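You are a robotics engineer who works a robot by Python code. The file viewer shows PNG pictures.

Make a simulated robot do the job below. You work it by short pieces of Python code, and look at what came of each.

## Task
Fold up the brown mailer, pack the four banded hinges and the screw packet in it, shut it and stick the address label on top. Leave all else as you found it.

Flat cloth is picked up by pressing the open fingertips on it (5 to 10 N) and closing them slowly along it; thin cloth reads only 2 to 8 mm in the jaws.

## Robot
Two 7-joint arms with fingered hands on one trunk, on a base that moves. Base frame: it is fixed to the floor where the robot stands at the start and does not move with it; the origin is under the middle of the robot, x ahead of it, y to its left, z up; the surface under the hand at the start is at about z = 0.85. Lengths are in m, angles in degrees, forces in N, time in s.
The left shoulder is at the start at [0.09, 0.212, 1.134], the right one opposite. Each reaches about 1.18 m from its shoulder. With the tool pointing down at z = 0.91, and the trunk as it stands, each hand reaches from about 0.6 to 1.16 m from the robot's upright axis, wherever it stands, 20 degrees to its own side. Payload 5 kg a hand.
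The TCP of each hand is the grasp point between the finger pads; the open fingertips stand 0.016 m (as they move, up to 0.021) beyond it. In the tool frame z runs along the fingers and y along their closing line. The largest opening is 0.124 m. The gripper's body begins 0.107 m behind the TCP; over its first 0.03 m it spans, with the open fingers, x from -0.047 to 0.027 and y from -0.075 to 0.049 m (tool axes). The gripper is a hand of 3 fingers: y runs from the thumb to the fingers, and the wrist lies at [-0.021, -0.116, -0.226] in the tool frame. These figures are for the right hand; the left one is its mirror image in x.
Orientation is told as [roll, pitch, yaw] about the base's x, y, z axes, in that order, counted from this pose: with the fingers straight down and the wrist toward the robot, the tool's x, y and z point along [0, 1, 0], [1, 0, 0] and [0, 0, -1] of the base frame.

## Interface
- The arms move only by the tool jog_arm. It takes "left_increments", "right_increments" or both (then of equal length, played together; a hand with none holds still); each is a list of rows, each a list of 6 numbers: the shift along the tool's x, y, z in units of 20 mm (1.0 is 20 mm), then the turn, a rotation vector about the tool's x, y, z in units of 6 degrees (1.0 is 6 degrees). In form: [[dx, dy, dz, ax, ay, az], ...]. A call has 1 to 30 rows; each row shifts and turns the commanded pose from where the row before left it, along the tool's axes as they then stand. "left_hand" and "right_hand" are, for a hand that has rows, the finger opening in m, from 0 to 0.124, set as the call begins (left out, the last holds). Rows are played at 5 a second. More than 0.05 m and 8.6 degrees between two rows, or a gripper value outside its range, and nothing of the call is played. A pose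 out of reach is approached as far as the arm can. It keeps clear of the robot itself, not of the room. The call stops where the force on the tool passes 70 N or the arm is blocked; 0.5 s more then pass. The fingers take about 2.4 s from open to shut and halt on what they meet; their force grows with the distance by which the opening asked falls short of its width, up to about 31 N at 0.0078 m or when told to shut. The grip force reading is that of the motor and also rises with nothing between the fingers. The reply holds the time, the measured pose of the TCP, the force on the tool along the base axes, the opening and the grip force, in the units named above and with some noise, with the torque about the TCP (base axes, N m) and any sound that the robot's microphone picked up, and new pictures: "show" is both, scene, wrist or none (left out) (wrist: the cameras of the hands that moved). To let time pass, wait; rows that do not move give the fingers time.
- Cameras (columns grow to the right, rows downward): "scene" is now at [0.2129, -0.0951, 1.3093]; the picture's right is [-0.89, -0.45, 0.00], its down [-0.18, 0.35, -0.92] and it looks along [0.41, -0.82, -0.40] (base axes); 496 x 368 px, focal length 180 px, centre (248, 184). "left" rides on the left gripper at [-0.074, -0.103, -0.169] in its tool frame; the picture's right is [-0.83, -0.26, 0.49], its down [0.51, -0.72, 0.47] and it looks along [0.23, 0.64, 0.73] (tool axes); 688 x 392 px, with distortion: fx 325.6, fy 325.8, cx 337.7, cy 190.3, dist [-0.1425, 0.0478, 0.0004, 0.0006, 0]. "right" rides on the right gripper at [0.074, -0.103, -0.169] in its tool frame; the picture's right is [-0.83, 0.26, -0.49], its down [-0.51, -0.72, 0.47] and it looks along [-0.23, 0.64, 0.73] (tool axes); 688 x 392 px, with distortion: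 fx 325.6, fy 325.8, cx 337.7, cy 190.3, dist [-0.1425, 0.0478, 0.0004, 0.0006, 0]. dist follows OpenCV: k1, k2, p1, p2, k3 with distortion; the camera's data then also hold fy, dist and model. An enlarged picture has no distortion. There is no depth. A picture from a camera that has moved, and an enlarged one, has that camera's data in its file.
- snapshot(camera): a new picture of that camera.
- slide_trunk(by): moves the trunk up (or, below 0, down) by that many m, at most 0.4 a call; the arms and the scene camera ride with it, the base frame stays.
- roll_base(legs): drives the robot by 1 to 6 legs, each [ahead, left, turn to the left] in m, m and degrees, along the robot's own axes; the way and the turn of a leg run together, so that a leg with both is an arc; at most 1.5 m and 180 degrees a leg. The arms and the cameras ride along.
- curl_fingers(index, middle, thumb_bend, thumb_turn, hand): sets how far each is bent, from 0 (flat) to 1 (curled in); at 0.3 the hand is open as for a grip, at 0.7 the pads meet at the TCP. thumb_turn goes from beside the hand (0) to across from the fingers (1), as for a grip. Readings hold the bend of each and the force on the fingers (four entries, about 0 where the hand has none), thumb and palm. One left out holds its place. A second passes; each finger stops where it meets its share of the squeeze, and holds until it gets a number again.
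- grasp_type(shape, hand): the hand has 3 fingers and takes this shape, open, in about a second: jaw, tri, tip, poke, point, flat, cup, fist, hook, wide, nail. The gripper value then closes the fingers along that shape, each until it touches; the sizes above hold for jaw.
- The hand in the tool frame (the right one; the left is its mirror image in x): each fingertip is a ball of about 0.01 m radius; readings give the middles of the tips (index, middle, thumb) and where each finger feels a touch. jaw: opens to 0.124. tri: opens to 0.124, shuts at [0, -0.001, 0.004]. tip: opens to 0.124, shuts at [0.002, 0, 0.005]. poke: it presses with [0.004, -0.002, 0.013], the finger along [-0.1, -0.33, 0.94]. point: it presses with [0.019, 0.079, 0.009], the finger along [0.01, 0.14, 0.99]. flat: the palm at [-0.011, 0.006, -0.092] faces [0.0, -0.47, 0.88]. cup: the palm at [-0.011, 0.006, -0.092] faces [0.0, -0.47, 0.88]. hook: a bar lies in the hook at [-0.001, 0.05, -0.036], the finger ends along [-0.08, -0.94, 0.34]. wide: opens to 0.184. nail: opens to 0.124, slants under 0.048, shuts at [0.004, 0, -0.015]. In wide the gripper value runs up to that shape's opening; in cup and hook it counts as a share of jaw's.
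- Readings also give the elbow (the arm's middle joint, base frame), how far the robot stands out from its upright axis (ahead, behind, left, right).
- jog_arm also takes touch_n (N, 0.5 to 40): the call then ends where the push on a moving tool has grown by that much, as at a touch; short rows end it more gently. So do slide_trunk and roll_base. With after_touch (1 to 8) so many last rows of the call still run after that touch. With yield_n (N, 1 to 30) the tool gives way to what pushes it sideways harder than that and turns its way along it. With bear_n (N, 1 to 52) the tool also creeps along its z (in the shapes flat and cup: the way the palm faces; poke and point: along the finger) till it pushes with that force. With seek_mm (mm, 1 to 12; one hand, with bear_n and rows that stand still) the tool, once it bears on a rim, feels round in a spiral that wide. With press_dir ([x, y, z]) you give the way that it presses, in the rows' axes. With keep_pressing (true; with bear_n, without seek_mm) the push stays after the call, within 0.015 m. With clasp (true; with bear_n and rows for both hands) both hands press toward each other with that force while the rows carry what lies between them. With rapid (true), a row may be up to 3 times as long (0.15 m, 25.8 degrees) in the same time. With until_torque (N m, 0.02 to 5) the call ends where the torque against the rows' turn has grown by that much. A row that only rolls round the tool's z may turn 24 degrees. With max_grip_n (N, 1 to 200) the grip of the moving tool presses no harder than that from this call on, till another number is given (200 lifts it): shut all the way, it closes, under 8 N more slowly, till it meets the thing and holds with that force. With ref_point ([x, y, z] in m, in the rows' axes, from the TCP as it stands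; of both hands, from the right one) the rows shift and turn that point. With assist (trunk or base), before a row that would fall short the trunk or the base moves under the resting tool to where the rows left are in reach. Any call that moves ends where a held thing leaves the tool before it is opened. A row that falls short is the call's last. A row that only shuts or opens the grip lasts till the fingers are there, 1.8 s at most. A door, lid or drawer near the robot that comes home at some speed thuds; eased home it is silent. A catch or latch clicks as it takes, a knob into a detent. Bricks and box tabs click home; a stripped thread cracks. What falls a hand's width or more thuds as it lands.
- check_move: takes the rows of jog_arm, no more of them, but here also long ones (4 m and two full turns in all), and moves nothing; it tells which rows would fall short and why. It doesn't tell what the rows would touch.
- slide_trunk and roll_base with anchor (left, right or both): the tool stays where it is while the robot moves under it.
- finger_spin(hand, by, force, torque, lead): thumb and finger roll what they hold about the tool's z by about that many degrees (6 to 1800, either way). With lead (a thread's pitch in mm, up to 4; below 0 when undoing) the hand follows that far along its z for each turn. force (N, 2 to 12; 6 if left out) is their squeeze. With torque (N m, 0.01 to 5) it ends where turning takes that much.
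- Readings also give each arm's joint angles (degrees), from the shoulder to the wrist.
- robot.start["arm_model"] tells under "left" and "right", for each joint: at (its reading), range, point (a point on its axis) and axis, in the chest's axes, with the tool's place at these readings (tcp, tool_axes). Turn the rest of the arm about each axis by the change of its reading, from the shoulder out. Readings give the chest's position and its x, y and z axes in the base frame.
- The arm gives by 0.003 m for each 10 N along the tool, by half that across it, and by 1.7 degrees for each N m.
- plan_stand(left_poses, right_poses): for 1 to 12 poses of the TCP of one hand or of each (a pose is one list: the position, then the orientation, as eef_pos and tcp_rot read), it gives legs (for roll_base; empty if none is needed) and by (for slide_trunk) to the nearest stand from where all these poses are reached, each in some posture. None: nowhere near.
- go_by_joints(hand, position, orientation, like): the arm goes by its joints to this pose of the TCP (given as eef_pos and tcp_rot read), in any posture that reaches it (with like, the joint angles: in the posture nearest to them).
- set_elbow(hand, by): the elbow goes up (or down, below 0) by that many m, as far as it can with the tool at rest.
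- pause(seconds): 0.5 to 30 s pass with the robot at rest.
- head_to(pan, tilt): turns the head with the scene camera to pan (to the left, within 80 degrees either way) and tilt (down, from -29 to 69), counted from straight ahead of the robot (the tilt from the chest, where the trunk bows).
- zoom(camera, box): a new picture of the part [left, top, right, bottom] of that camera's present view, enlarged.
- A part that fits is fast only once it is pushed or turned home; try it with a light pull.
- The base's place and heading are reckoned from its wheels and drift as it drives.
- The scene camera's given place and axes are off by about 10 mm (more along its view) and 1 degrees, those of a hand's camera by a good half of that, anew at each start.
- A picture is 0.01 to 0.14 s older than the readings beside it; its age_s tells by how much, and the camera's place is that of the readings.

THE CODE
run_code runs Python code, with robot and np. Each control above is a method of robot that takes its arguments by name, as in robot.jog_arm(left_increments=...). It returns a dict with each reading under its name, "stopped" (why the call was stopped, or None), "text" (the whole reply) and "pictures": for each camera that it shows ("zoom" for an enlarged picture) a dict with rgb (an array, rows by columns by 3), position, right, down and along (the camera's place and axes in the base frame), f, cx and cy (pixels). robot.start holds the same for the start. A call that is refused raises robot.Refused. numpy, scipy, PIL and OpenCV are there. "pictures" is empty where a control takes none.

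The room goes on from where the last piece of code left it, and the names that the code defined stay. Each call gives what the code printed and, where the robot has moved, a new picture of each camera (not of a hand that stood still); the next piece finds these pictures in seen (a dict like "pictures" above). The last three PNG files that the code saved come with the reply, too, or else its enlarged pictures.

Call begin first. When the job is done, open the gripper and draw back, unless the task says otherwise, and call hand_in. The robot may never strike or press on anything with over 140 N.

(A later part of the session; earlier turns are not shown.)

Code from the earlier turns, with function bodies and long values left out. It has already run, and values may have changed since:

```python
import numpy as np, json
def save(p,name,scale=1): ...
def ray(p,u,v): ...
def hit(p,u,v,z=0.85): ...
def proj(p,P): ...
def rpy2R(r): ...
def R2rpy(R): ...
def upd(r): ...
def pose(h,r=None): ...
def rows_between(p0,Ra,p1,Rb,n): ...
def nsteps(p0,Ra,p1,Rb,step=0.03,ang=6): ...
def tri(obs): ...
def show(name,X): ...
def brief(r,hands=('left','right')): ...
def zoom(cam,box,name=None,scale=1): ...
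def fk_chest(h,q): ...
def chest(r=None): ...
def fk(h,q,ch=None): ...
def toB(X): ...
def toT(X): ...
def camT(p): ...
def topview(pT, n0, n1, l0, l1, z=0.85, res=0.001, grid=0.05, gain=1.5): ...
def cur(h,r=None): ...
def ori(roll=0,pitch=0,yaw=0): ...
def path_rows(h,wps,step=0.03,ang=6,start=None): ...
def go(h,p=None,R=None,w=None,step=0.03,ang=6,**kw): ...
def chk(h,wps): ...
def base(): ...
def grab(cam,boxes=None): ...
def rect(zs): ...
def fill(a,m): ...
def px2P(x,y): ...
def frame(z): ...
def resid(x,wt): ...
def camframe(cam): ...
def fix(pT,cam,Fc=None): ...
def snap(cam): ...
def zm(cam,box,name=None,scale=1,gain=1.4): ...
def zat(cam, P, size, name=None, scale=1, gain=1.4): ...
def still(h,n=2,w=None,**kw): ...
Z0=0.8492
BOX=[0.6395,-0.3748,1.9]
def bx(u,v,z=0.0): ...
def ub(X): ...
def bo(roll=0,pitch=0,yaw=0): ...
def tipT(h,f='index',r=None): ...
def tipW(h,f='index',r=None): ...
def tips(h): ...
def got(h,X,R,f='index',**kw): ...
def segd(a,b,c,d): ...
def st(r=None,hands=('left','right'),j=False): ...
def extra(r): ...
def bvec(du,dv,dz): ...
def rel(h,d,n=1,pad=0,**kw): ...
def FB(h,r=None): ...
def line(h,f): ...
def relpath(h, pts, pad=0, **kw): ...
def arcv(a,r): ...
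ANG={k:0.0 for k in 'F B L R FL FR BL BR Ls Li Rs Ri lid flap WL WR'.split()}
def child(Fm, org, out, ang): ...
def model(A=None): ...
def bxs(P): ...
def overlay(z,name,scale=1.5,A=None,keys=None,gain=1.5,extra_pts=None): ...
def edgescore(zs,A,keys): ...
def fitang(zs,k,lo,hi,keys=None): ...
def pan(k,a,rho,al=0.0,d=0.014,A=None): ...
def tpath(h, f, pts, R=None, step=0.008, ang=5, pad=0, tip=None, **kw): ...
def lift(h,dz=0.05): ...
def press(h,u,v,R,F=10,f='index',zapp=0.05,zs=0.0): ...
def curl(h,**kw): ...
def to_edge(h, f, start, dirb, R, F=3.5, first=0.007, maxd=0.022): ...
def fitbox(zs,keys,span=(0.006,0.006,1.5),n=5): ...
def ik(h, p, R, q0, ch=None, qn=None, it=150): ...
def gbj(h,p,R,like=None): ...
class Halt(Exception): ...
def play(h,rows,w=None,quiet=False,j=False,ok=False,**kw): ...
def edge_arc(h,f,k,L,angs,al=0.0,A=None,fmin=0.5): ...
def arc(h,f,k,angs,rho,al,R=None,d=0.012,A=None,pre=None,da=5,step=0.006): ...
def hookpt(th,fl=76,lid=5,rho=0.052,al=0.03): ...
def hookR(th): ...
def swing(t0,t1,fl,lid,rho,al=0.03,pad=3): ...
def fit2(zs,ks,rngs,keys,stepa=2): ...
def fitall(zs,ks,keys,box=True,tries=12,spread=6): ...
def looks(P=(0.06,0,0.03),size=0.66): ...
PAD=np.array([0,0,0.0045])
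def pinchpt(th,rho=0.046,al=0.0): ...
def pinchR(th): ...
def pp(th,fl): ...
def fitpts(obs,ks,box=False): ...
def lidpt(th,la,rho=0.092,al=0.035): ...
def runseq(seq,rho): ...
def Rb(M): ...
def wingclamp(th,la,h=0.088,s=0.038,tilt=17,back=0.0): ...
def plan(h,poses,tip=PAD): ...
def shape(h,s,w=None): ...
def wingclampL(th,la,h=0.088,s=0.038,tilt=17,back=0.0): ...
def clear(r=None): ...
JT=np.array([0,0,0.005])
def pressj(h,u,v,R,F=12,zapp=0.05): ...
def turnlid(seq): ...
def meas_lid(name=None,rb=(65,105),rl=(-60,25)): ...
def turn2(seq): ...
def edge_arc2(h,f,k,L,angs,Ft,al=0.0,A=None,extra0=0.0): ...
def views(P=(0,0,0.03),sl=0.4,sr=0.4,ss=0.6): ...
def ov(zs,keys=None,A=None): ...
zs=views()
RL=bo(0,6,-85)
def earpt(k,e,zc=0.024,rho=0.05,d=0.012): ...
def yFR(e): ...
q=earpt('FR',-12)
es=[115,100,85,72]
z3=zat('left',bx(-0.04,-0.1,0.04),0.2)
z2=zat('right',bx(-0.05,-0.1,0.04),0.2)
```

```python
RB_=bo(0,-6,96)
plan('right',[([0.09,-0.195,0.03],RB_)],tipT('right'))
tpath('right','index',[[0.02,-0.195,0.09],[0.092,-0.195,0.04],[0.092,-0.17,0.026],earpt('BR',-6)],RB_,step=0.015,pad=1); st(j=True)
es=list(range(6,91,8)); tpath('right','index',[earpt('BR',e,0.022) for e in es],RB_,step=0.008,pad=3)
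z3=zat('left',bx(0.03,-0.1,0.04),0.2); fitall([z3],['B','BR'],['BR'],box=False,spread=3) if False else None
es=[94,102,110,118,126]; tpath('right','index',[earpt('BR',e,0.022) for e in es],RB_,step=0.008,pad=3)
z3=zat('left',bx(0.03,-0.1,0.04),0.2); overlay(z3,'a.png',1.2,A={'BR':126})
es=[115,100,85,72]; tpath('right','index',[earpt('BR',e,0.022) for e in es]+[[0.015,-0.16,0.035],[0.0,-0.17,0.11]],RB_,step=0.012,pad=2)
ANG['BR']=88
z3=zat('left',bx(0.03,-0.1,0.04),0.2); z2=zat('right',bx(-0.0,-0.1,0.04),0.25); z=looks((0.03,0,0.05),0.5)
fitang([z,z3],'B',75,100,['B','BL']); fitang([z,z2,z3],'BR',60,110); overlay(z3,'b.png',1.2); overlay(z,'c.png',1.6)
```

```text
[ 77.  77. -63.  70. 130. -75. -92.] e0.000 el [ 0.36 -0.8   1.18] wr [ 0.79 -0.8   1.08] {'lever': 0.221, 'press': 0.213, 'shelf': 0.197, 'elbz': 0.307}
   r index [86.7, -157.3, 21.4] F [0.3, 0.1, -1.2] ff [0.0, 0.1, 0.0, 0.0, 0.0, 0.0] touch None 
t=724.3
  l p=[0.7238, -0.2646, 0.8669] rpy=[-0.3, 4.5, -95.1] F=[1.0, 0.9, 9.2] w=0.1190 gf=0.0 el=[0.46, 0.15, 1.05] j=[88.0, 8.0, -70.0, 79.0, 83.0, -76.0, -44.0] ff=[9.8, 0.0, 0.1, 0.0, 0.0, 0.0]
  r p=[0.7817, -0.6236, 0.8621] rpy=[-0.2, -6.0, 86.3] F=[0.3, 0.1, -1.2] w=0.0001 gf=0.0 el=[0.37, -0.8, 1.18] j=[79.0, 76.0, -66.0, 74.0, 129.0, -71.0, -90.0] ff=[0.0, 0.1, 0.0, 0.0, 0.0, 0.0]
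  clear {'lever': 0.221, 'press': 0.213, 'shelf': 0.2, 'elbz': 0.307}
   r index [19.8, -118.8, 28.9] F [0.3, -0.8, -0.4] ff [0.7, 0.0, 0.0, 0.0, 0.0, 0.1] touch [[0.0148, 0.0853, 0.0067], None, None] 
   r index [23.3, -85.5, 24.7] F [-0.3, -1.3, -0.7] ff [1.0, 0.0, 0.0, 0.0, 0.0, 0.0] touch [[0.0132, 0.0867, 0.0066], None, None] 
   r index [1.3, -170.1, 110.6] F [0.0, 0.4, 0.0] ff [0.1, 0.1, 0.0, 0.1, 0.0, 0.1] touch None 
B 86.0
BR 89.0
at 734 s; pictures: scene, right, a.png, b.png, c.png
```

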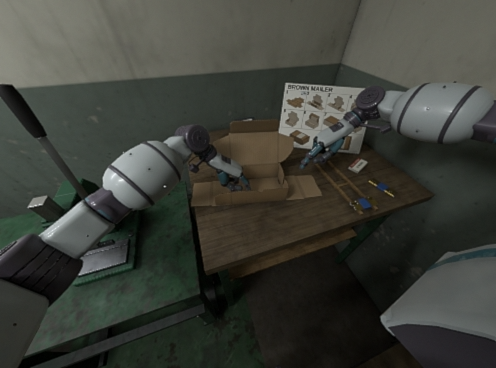

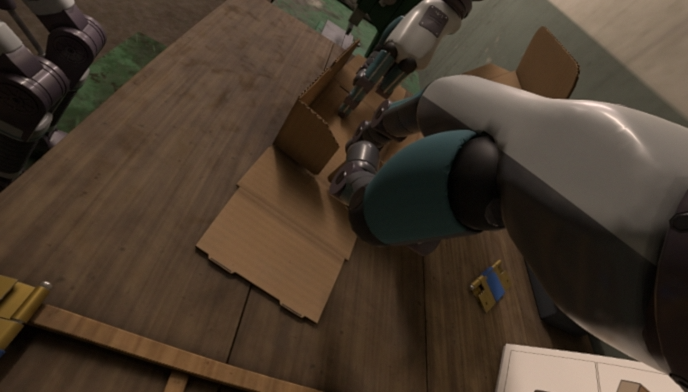

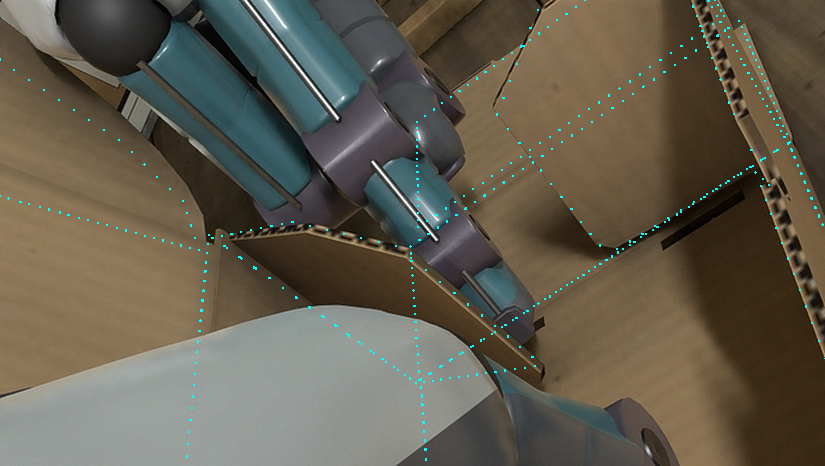

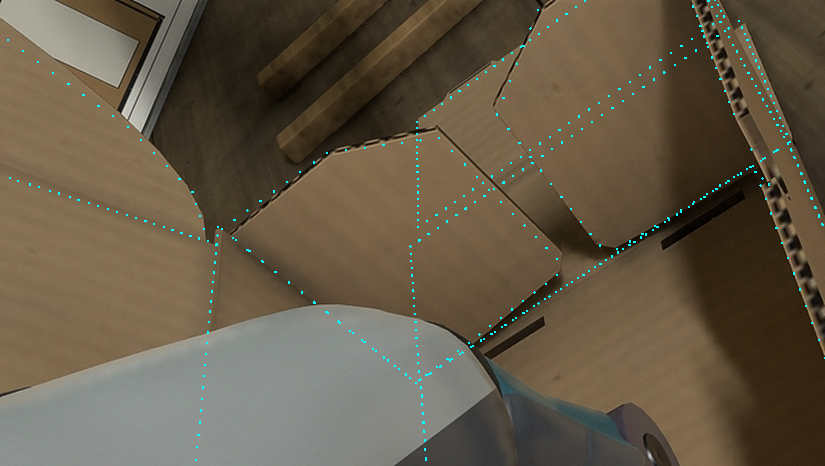

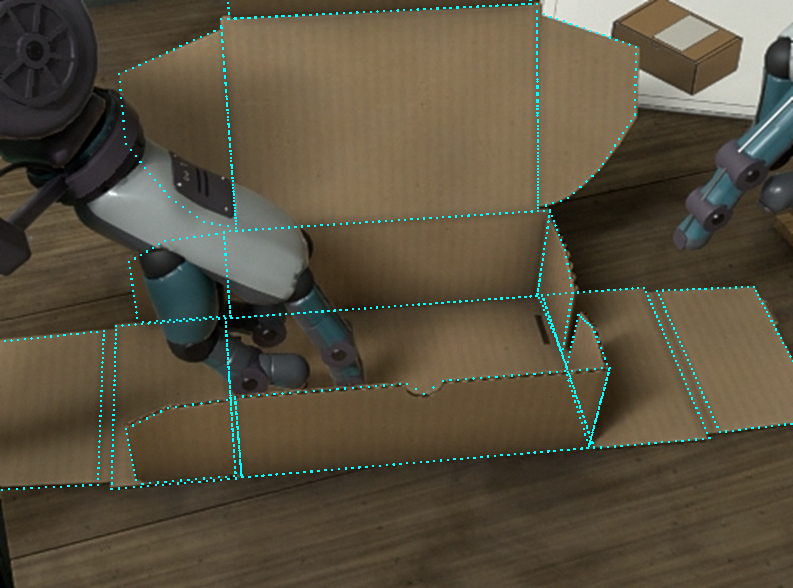

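```python
lift('left',0.12)
RR=bo(0,-3,90)
r=go('right',bx(0.01,-0.22,0.13),RR,step=0.02); shape('right','nail',0.046); curl('right',index=1,middle=1)
r=go('left',bx(-0.069,-0.025,0.16),bo(0,0,0),step=0.025); shape('left','jaw',0.05); st(j=True)
z2=zat('right',bx(-0.03,-0.24,0.0),0.4); z=looks((0,-0.2,0.02),0.6)
save(np.hstack([topview(z2,0.5,0.85,-0.8,-0.45,z=Z0+0.012,res=0.0006,gain=2),topview(z,0.5,0.85,-0.8,-0.45,z=Z0+0.012,res=0.0006,gain=2)]),'a.png')
z3=zat('left',bx(-0.02,-0.15,0.02),0.35); fitbox([z2,z3],['R','Ri'],span=(0.004,0.004,1.5),n=5); overlay(z3,'b.png',1.2)
```

```text
t=737.0
  r p=[0.681, -0.5938, 0.9788] rpy=[0.0, -3.0, 80.4] F=[0.1, -0.6, 0.5] w=0.0003 gf=0.1
   right [[0.0109, 0.0127, -0.0225], [-0.013, -0.008, -0.0689], [0.0034, -0.0336, -0.0158]] [0.76, 1.0, 0.45, 1.0] [0.0, 0.0, 0.0, 0.0, 0.0, 0.0]
t=748.6
  l p=[0.638, -0.3878, 1.0089] rpy=[-0.2, -0.2, -10.0] F=[-0.2, 0.3, -0.2] w=0.1188 gf=0.2
t=754.5
  l p=[0.6376, -0.3879, 1.0091] rpy=[-0.2, -0.1, -9.7] F=[0.6, 0.9, 0.3] w=0.0510 gf=0.0 el=[0.5, 0.07, 1.1] j=[95.0, -3.0, -76.0, 106.0, 36.0, -100.0, 71.0] ff=[0.0, 0.0, 0.0, 0.1, 0.0, 0.0]
  r p=[0.6815, -0.5939, 0.9786] rpy=[0.1, -3.1, 80.4] F=[0.4, -0.3, 0.0] w=0.0458 gf=0.0 el=[0.26, -0.85, 1.27] j=[76.0, 93.0, -60.0, 101.0, 128.0, -64.0, -72.0] ff=[0.0, 0.0, 0.0, 0.1, 0.0, 0.1]
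  clear {'lever': 0.265, 'press': 0.249, 'shelf': 0.156, 'elbz': 0.361}
BOX [0.7103, -0.3789, -9.96]
at 755 s; pictures: scene, right, left, a.png, b.png
```

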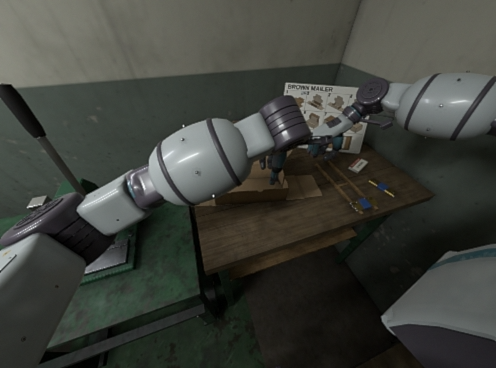

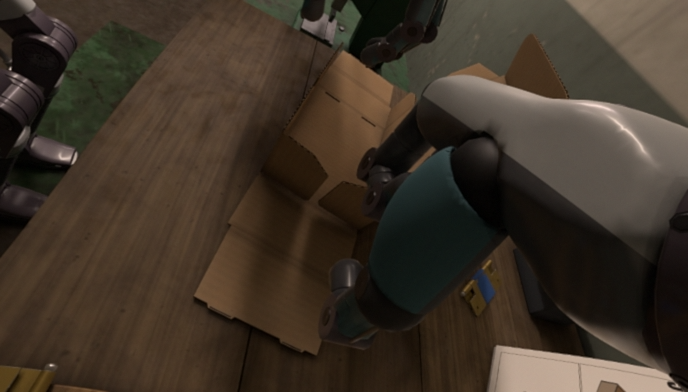

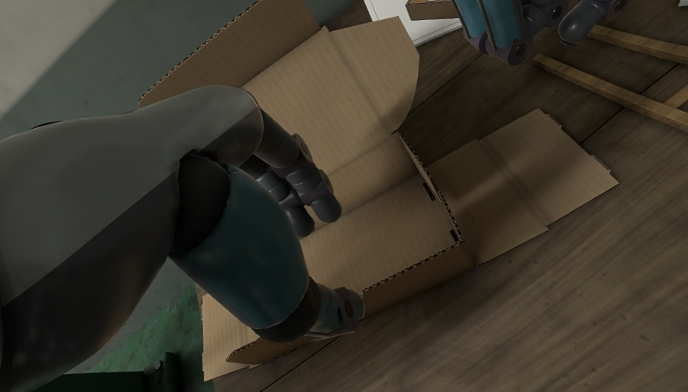

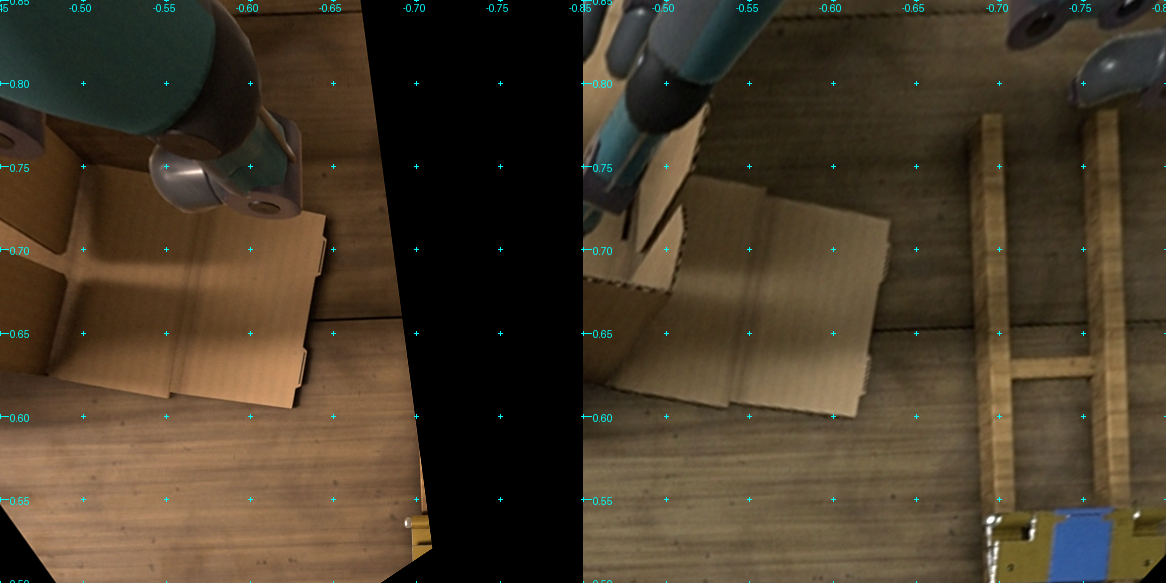

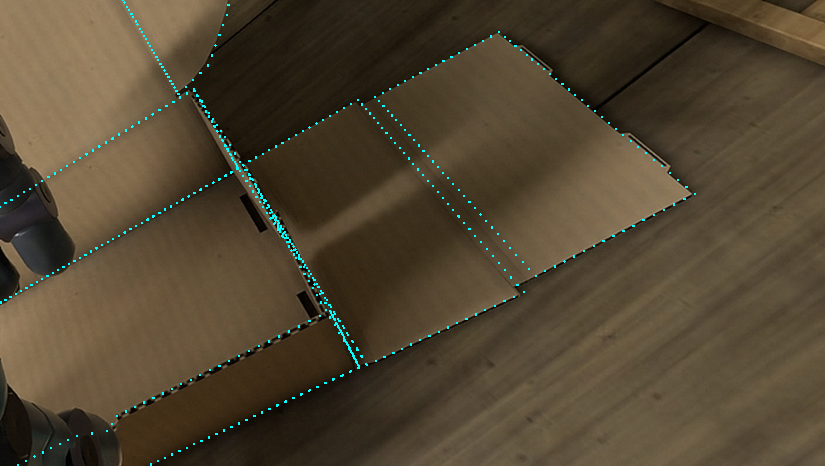

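```python
import inspect
print(BOX,ANG,PAD,JT)
st(j=True)
```

```text
[0.7103, -0.3789, -9.96] {'F': 89.5, 'B': 86.0, 'L': 0.0, 'R': 0.0, 'FL': 0.0, 'FR': 89.0, 'BL': 0.0, 'BR': 89.0, 'Ls': 0.0, 'Li': 0.0, 'Rs': 0.0, 'Ri': 0.0, 'lid': -27.0, 'flap': 47, 'WL': 1.0, 'WR': 0.3} [0.     0.     0.0045] [0.    0.    0.005]
t=754.5
  l p=[0.6376, -0.3879, 1.0091] rpy=[-0.2, -0.1, -9.7] F=[0.6, 0.9, 0.3] w=0.0510 gf=0.0 el=[0.5, 0.07, 1.1] j=[95.0, -3.0, -76.0, 106.0, 36.0, -100.0, 71.0] ff=[0.0, 0.0, 0.0, 0.1, 0.0, 0.0]
  r p=[0.6815, -0.5939, 0.9786] rpy=[0.1, -3.1, 80.4] F=[0.4, -0.3, 0.0] w=0.0458 gf=0.0 el=[0.26, -0.85, 1.27] j=[76.0, 93.0, -60.0, 101.0, 128.0, -64.0, -72.0] ff=[0.0, 0.0, 0.0, 0.1, 0.0, 0.1]
  clear {'lever': 0.265, 'press': 0.249, 'shelf': 0.156, 'elbz': 0.361}
at 755 s; pictures: none, as the robot has not moved
```

```python
s=snap('scene'); l=snap('left'); r=snap('right')
save(s,'s.png',2); save(l,'l.png',1.5); save(r,'r.png',1.5)
print(tips('left'),tips('right'))
```

```text
   left tips(box mm): [[-35.7, -29.0, 154.6], [-35.1, -6.5, 155.5], [-106.1, -21.4, 155.9]] ff [0.0, 0.0, 0.0, 0.1, 0.0, 0.0] bend [0.54, 0.54, 0.54, 1.0]
   right tips(box mm): [[-0.3, -226.6, 198.3], [22.1, -228.4, 197.7], [5.7, -251.2, 143.4]] ff [0.0, 0.0, 0.0, 0.1, 0.0, 0.1] bend [1.0, 1.0, 0.44, 0.98]
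None None
at 755 s; pictures: s.png, l.png, r.png
```

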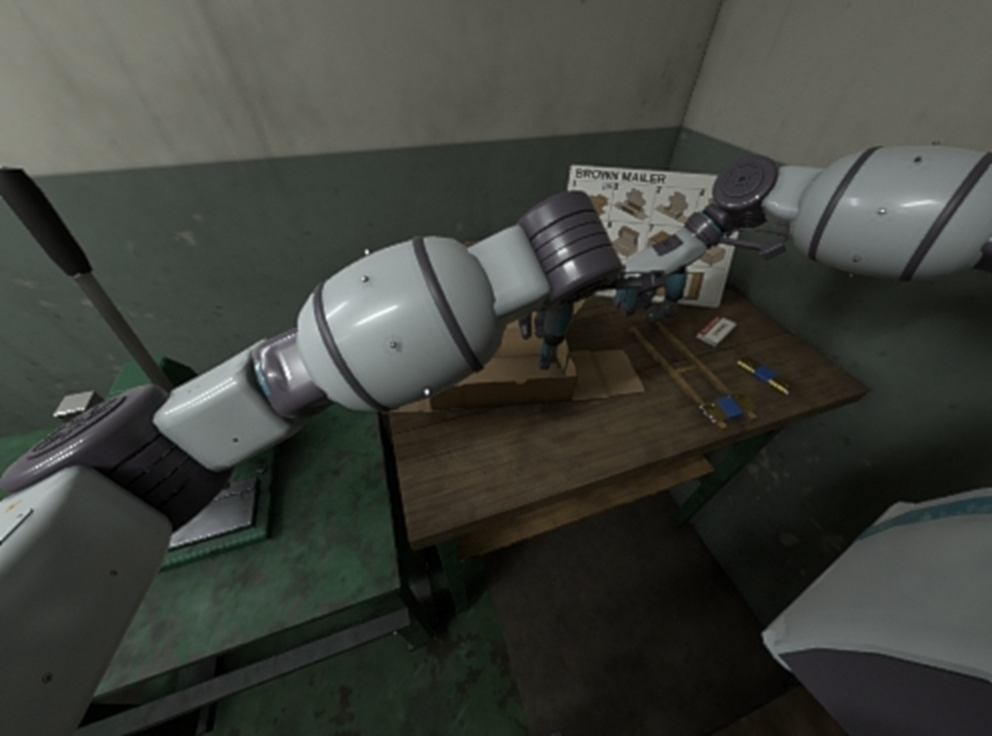

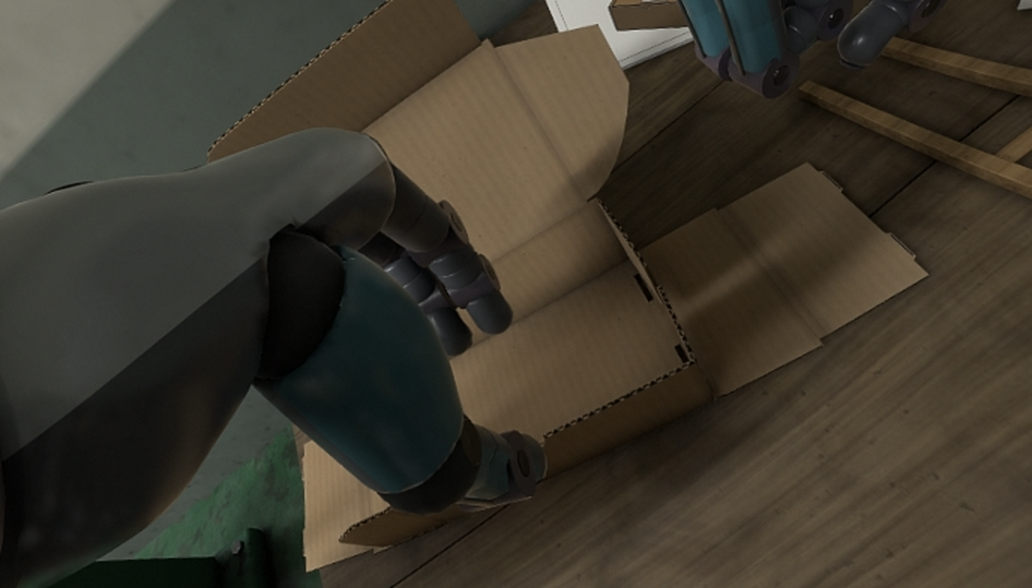

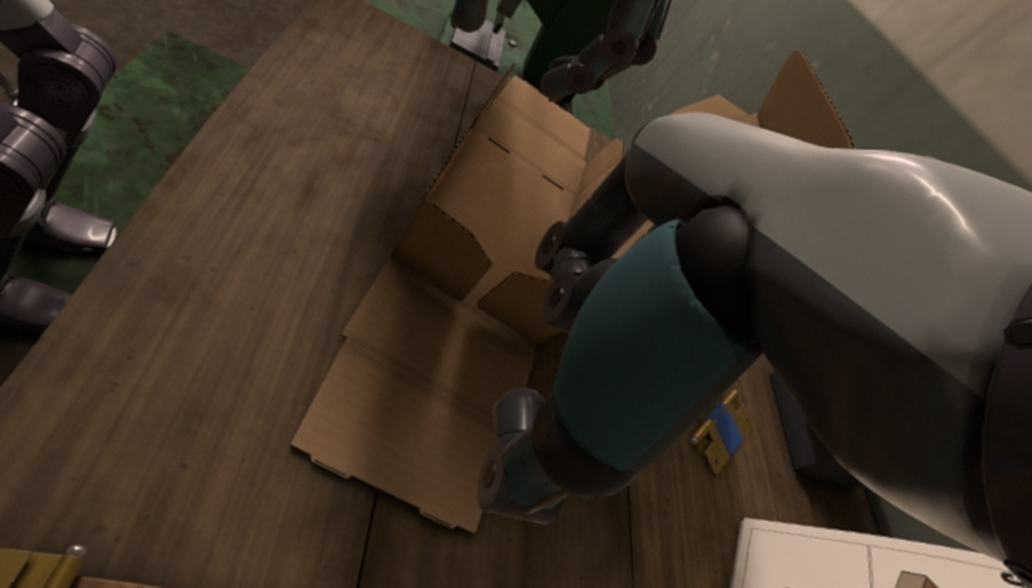

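```python
tpath('left','thumb',[[-0.069,-0.03,0.10],[-0.069,-0.03,0.052]],bo(0,0,0),step=0.015,pad=1,tip=PAD)
tips('left')
r=still('left',8,0.0,max_grip_n=20); st(hands=['left']); tips('left'); print(FB('left'))
zs=views(); ov(zs)
```

```text
l thumb [-104.7, -30.2, 53.1] F [1.0, 0.5, 0.2] ff [0.0, 0.1, 0.1, 0.0, 0.1, 0.0] touch None 
   left tips(box mm): [[-34.3, -38.4, 51.4], [-33.5, -15.9, 52.4], [-104.7, -30.2, 53.1]] ff [0.0, 0.1, 0.1, 0.0, 0.1, 0.0] bend [0.54, 0.54, 0.54, 1.0]
t=760.3
  l p=[0.6376, -0.397, 0.9061] rpy=[0.2, 0.1, -10.2] F=[-0.6, 0.4, 0.6] w=0.0000 gf=20.0
   left tips(box mm): [[-61.9, -38.3, 51.9], [-60.7, -14.0, 53.3], [-79.1, -30.6, 53.6]] ff [13.3, 4.7, 0.0, 0.0, 18.0, 0.0] bend [0.7, 0.7, 0.7, 1.0]
[-0.02160267  0.13759842  0.07      ]
at 760 s; pictures: scene, left, a.png, b.png, c.png
```

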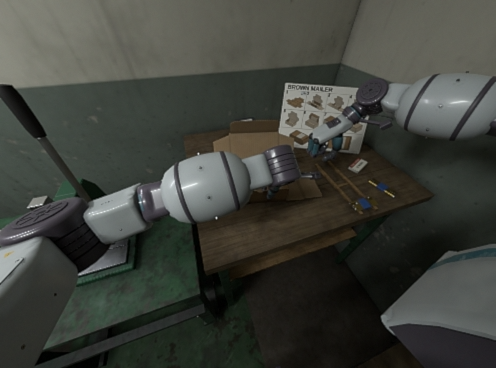

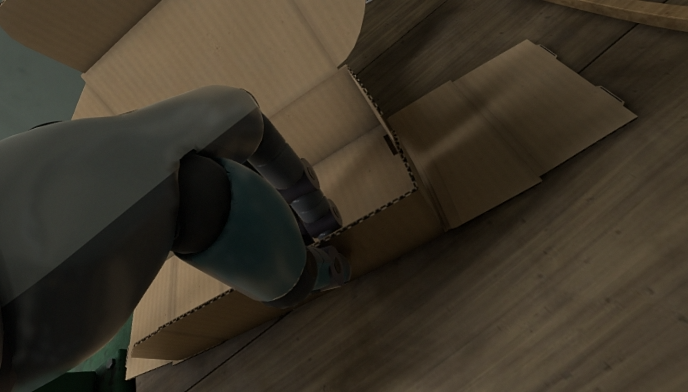

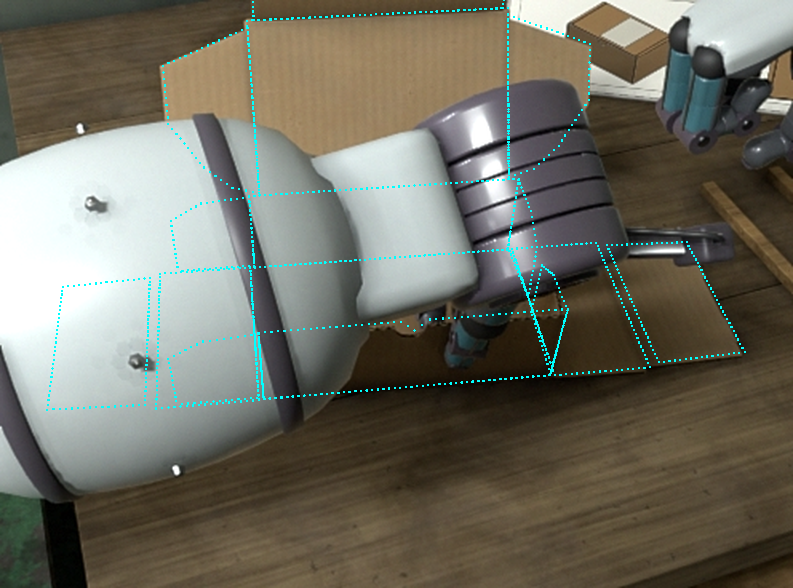

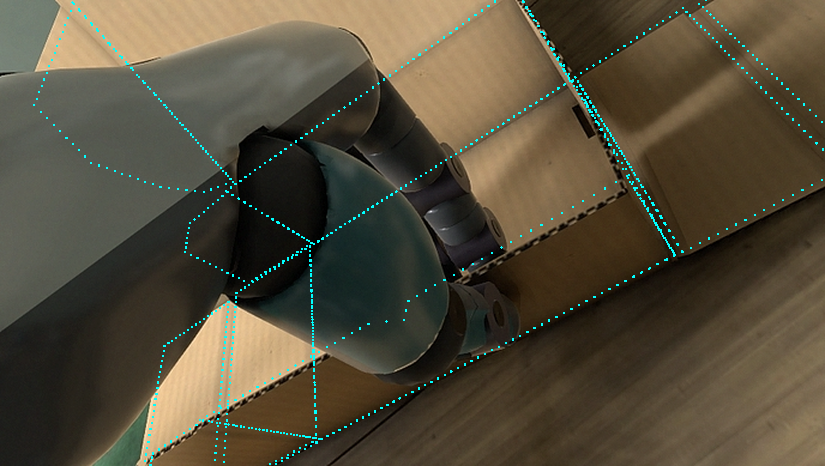

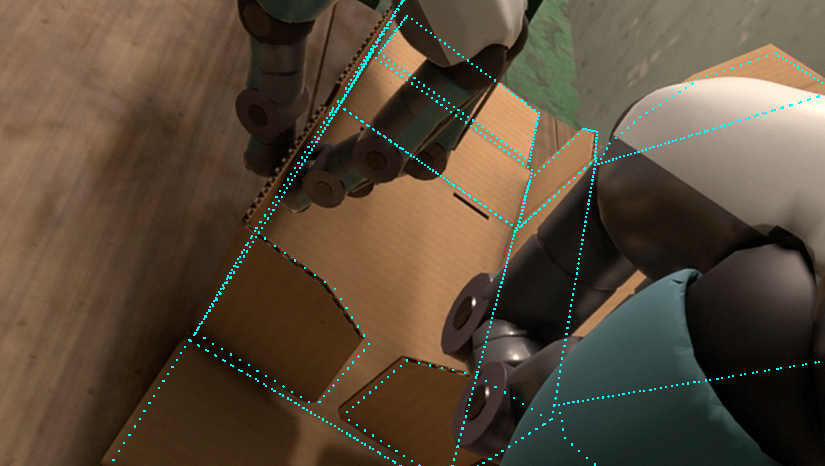

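```python
from scipy.spatial.transform import Rotation as Rot
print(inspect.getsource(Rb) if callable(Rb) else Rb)
def RB(): 
    a=np.radians(BOX[2]); return np.array([[np.cos(a),-np.sin(a),0],[np.sin(a),np.cos(a),0],[0,0,1]])
GR={}
def grab(h):
    p,R=cur(h); GR[h]=(ub(p),RB().T@R)
def rockpose(h,th,ph,piv,dz=0.0):
    q,Rq=GR[h]; M=(Rot.from_rotvec([np.radians(ph),0,0])*Rot.from_rotvec([0,np.radians(th),0])).as_matrix()
    piv=np.array(piv,float); q2=piv+M@(q-piv)+[0,0,dz]
    return bx(*q2),RB()@M@Rq
grab('left'); print(GR['left'][0])
r=rel('left',bvec(0,0,0.002),n=1,quiet=True)
r=rel('left',bvec(0,0.02,0),n=5,pad=2,quiet=True); print(FB('left'))
d=bvec(0,0.02,0); BOX[0]+=d[0]; BOX[1]+=d[1]
piv=(0.0675,0.109,0)
wps=[rockpose('left',10*s,-4*s,piv) for s in (0.25,0.5,0.75,1)]
r=play('left',path_rows('left',wps,0.005,2)+[[0]*6]*3); print(FB('left')); tips('left')
zs=[zat('scene',bx(0,-0.2,0.03),0.4,'a.png',1.6),zat('left',bx(0,-0.2,0.03),0.3,'b.png',1.2),zat('right',bx(0,-0.2,0.03),0.3,'c.png',1.2)]
```

```text
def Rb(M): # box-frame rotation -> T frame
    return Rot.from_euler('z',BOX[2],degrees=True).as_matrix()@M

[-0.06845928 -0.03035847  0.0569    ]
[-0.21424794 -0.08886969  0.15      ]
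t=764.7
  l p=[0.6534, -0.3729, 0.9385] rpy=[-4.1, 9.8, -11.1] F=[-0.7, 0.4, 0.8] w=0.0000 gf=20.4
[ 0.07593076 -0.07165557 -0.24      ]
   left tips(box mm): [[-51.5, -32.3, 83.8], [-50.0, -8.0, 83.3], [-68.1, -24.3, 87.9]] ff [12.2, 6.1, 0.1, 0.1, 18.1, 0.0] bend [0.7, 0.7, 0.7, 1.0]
at 765 s; pictures: scene, left, a.png, b.png, c.png
```

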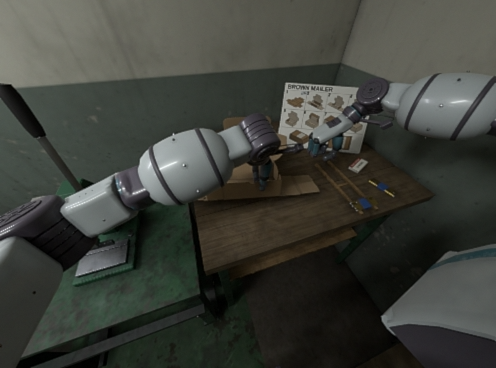

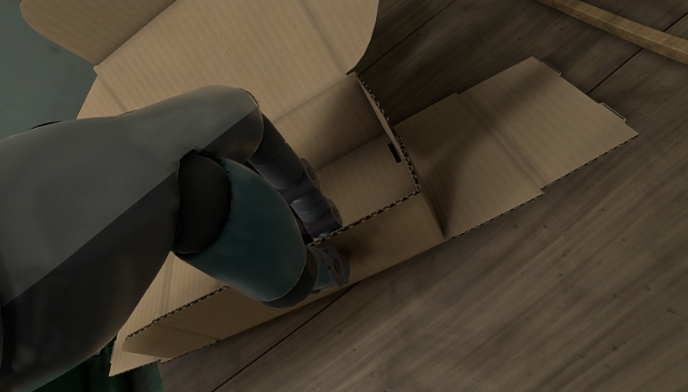

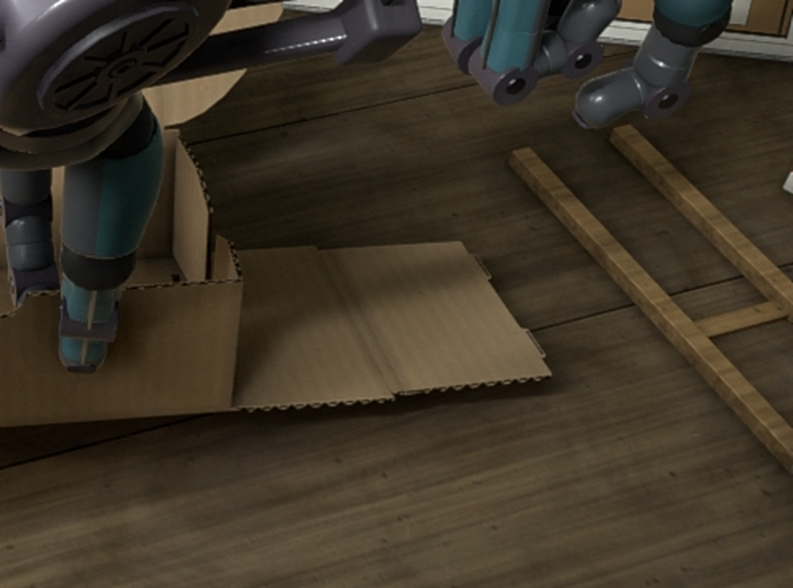

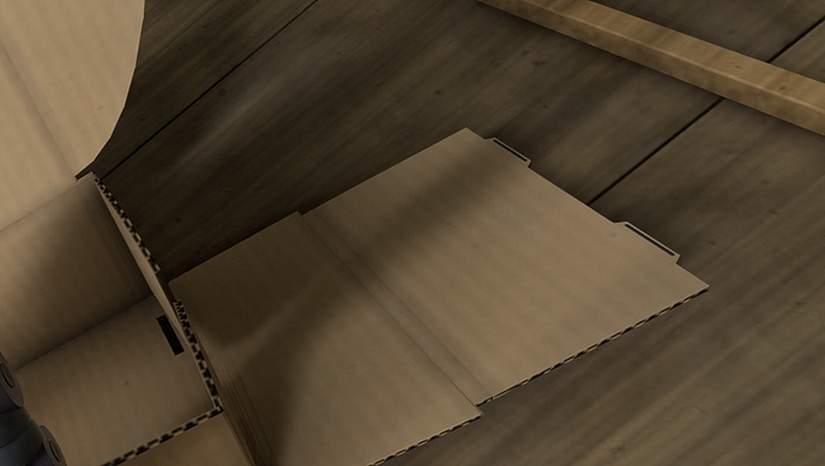

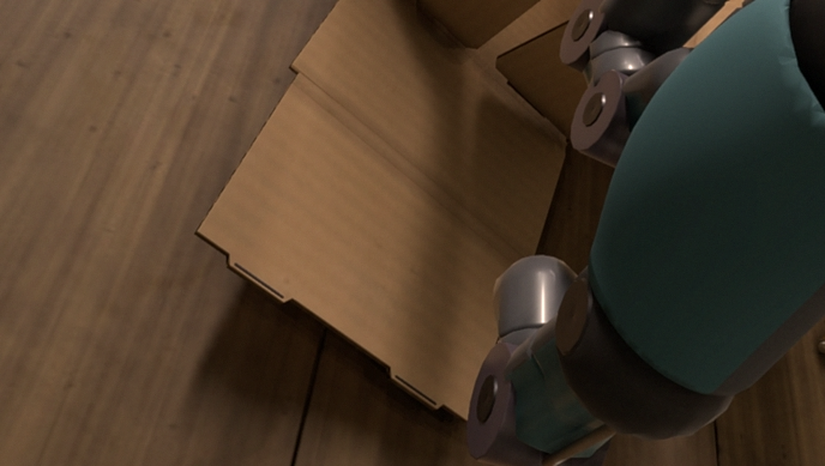

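```python
P=tri([(zs[0],550/1.6,376/1.6),(zs[1],708/1.2,288/1.2),(zs[2],196/1.2,233/1.2)]); print(P)
Q=tri([(zs[0],461/1.6,241/1.6),(zs[1],466/1.2,128/1.2)]); print(Q)
for X in (P,Q):
    X=X[0] if isinstance(X,tuple) else X
    print(ub(X).round(4))
tips('right')
for uv in [(520,152),(690,335),(790,452)]:
    print(ub(hit(zs[0],uv[0]/1.6,uv[1]/1.6,Z0+0.013)).round(3))
```

```text
(array([ 0.60073861, -0.59360767,  0.88979801]), [0.0019, 0.0015, 0.0007])
(array([ 0.70945226, -0.61145849,  0.87506662]), [0.0005, 0.0005])
[-0.0708 -0.2504  0.0406]
[ 0.0394 -0.2492  0.0259]
   right tips(box mm): [[-0.2, -246.5, 198.2], [22.1, -248.4, 197.7], [5.8, -271.2, 143.3]] ff [0.0, 0.1, 0.0, 0.0, 0.0, 0.0] bend [1.0, 1.0, 0.44, 0.98]
[ 0.121 -0.317  0.013]
[-0.027 -0.349  0.013]
[-0.105 -0.362  0.013]
at 765 s; pictures: none, as the robot has not moved
```

```python
R=bo(0,-6,90)
tpath('right','thumb',[[-0.012,-0.274,0.12],[-0.012,-0.274,0.04]],R,step=0.015,pad=1)
r=tpath('right','thumb',[[-0.012,-0.274,0.0155]],R,step=0.005,pad=2,touch_n=3)
zs=[zat('scene',bx(0,-0.24,0.03),0.3,'a.png',1.6),zat('left',bx(0,-0.22,0.03),0.3,'b.png',1.2)]
st(hands=['right'],j=True)
```

```text
r thumb [-10.8, -273.8, 41.8] F [-0.8, 0.9, 1.3] ff [0.1, 0.1, 0.0, 0.0, 0.0, 0.0] touch None 
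   r thumb [-12.8, -273.3, 15.0] F [0.2, 0.3, 0.0] ff [0.0, 0.1, 0.0, 0.0, 0.0, 0.0] touch None 
t=769.4
  r p=[0.6634, -0.5923, 0.8519] rpy=[0.1, -5.8, 79.8] F=[0.8, 0.3, 0.0] w=0.0458 gf=0.1 el=[0.27, -0.84, 1.25] j=[68.0, 90.0, -67.0, 98.0, 135.0, -52.0, -85.0] ff=[0.0, 0.1, 0.0, 0.0, 0.0, 0.0]
  clear {'lever': 0.257, 'press': 0.23, 'shelf': 0.161, 'elbz': 0.363}
at 769 s; pictures: scene, right, a.png, b.png
```

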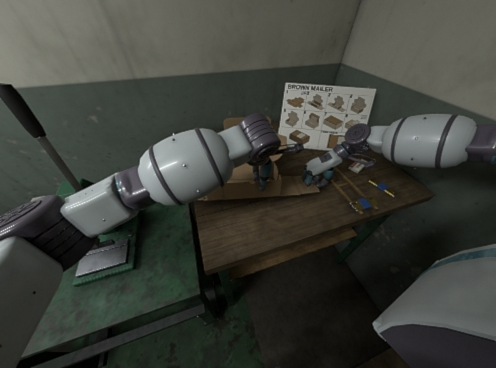

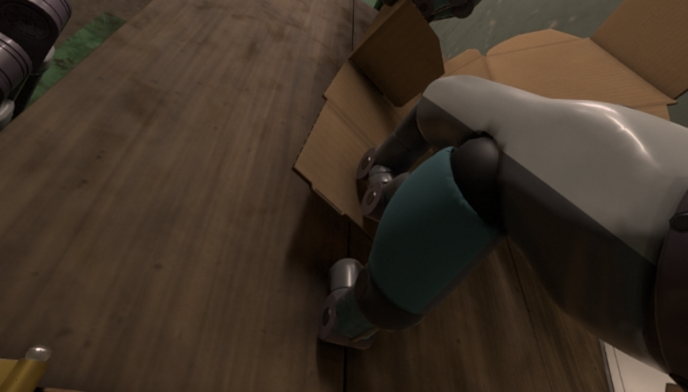

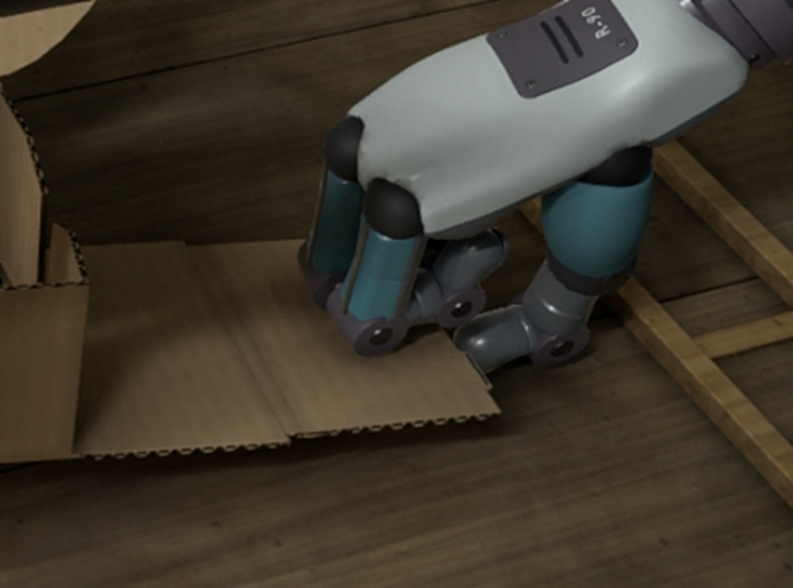

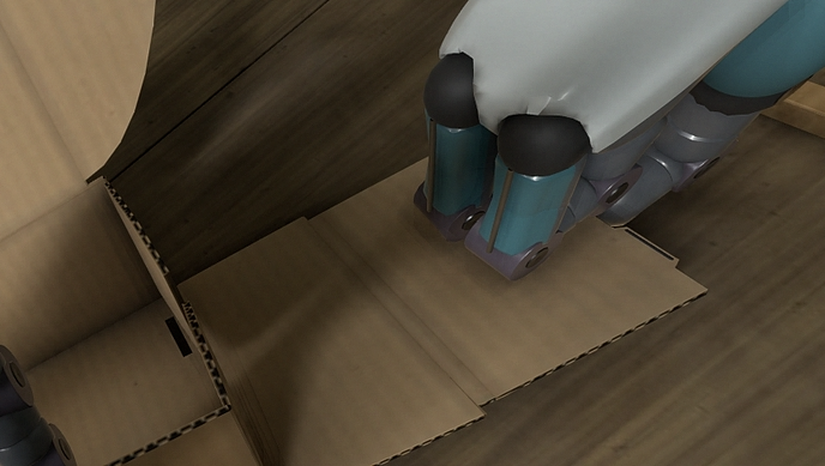

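```python
r=tpath('right','thumb',[[-0.010,-0.236,0.0155]],R,step=0.006,pad=2,touch_n=3)
wps=[rockpose('left',10*s,-4*s,piv) for s in (0.75,0.5,0.25,0)]
r=play('left',path_rows('left',wps,0.005,2)+[[0]*6]*3); print(FB('left'),FB('right'))
r=still('left',8,0.045); tips('left')
tpath('left','thumb',[[-0.069,-0.03,0.12]],bo(0,0,0),step=0.015,pad=1,tip=PAD)
line('right','thumb')
zs=views((0,-0.1,0.03),0.45,0.4,0.6)
print(fitbox(zs,['base','F','R'],(0.012,0.012,3),7)); ov(zs)
```

```text
r thumb [-10.8, -238.5, 15.3] F [0.4, -0.9, 0.1] ff [0.1, 0.0, 0.0, 0.1, 1.0, 0.1] touch [None, None, [-0.0001, -0.0472, -0.0302]] 
t=773.8
  l p=[0.6407, -0.3775, 0.9059] rpy=[0.1, 0.2, -10.1] F=[-0.5, 1.2, 0.1] w=0.0000 gf=20.3
[-0.26411267  1.96001135  0.26      ] [ 0.67006037 -2.38392934 -0.04      ]
   left tips(box mm): [[-36.4, -39.2, 51.7], [-36.9, -14.8, 51.7], [-101.3, -30.6, 54.3]] ff [0.1, 0.0, 0.1, 0.0, 0.0, 0.0] bend [0.56, 0.56, 0.56, 1.0]
   l thumb [-101.6, -30.7, 123.3] F [0.2, 0.1, 0.9] ff [0.0, 0.1, 0.0, 0.1, 0.0, 0.0] touch None 
   r thumb [-10.8, -238.8, 15.0] F [1.1, 0.1, 0.5] ff [0.1, 0.0, 0.0, 0.0, 0.5, 0.0] touch None 
BOX [0.7137, -0.3593, -12.35]
None
at 778 s; pictures: scene, right, left, a.png, b.png, c.png
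```

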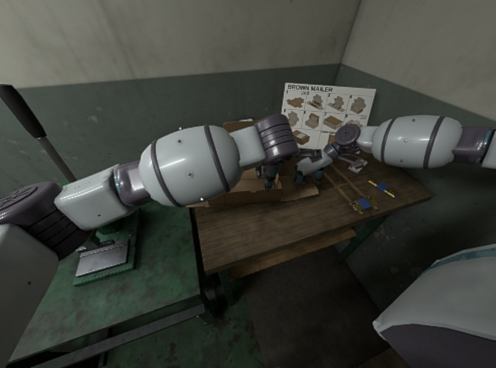

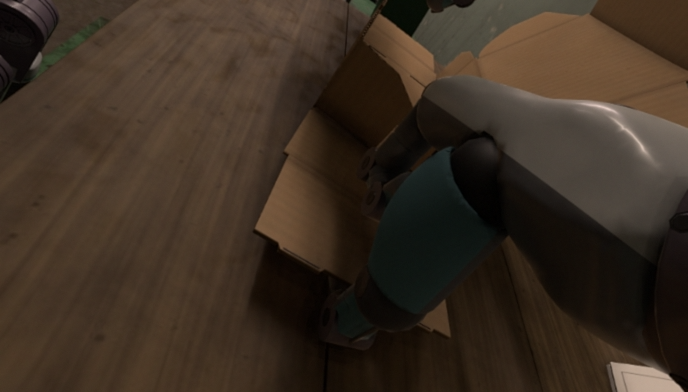

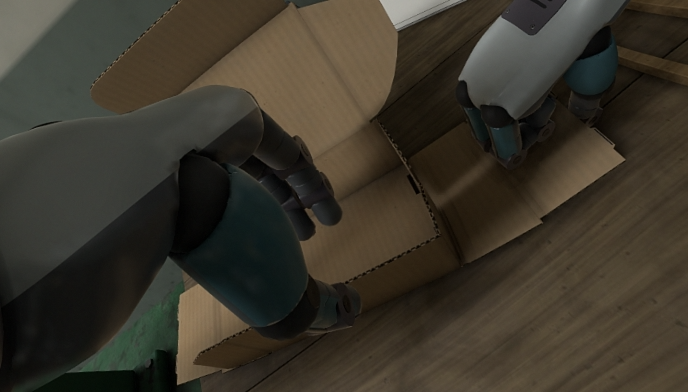

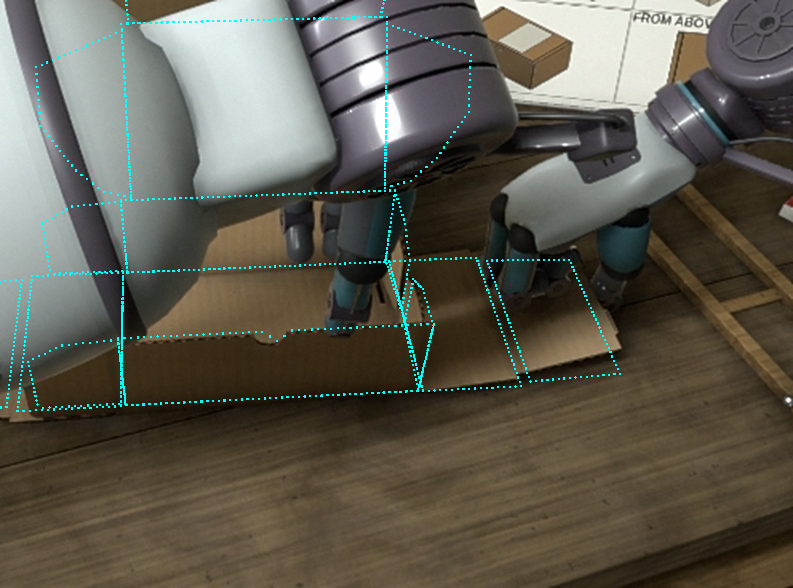

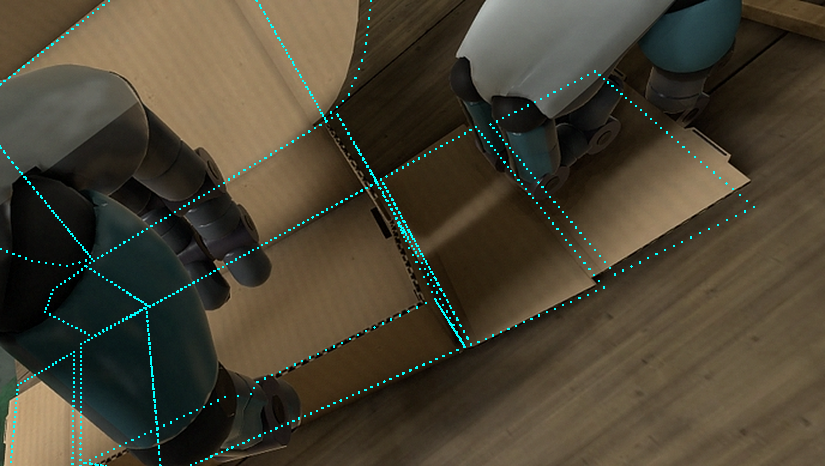

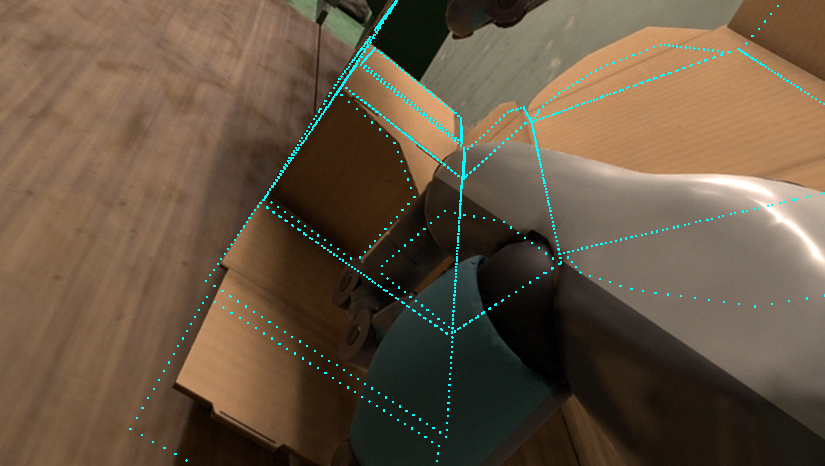

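```python
lift('left',0.04)
shape('left','point'); tips('left')
Rl=bo(0,6,-85)
plan('left',[([-0.018,0.04,0.16],Rl),([-0.018,0.04,0.012],Rl)],tip=tipT('left'))
tpath('left','index',[[-0.03,0.02,0.19],[-0.018,0.04,0.17]],[bo(0,3,-40),Rl],step=0.02,ang=6,pad=1)
st(hands=['left'],j=True); tips('left')
zs=views((0,0,0.03),0.45,0.4,0.6)
print(fitbox(zs,['base','F'],(0.006,0.006,2),5)); ov(zs)
```

```text
left tips(box mm): [[11.2, -49.2, 162.2], [-76.8, -19.9, 232.1], [-29.5, -55.1, 195.0]] ff [0.1, 0.0, 0.0, 0.1, 0.0, 0.0] bend [0.28, 1.0, 1.0, 0.86]
[104.  11. -75.  82.  97. -78. -42.] e0.000 el [0.49 0.18 1.18] wr [ 0.77 -0.15  1.25] {'lever': 0.206, 'press': 0.224, 'shelf': 0.166, 'elbz': 0.385}
[ 95.  10. -80.  78.  92. -70. -48.] e0.000 el [0.47 0.18 1.1 ] wr [ 0.77 -0.15  1.11] {'lever': 0.203, 'press': 0.198, 'shelf': 0.166, 'elbz': 0.362}
   l index [-21.1, 40.4, 172.4] F [-0.1, -0.6, 0.0] ff [0.0, 0.1, 0.0, 0.0, 0.1, 0.1] touch None 
t=786.0
  l p=[0.7298, -0.2408, 1.0301] rpy=[0.6, 6.0, -97.2] F=[-0.2, -0.5, 0.0] w=0.0000 gf=0.0 el=[0.49, 0.18, 1.17] j=[104.0, 10.0, -72.0, 82.0, 96.0, -80.0, -41.0] ff=[0.0, 0.1, 0.0, 0.0, 0.1, 0.1]
  clear {'lever': 0.208, 'press': 0.223, 'shelf': 0.166, 'elbz': 0.388}
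   left tips(box mm): [[-21.1, 40.4, 172.4], [3.7, 122.5, 250.6], [-29.1, 77.3, 208.9]] ff [0.0, 0.1, 0.0, 0.0, 0.1, 0.1] bend [0.28, 1.0, 1.0, 0.86]
BOX [0.713, -0.3549, -11.17]
None
at 786 s; pictures: scene, left, a.png, b.png, c.png
```

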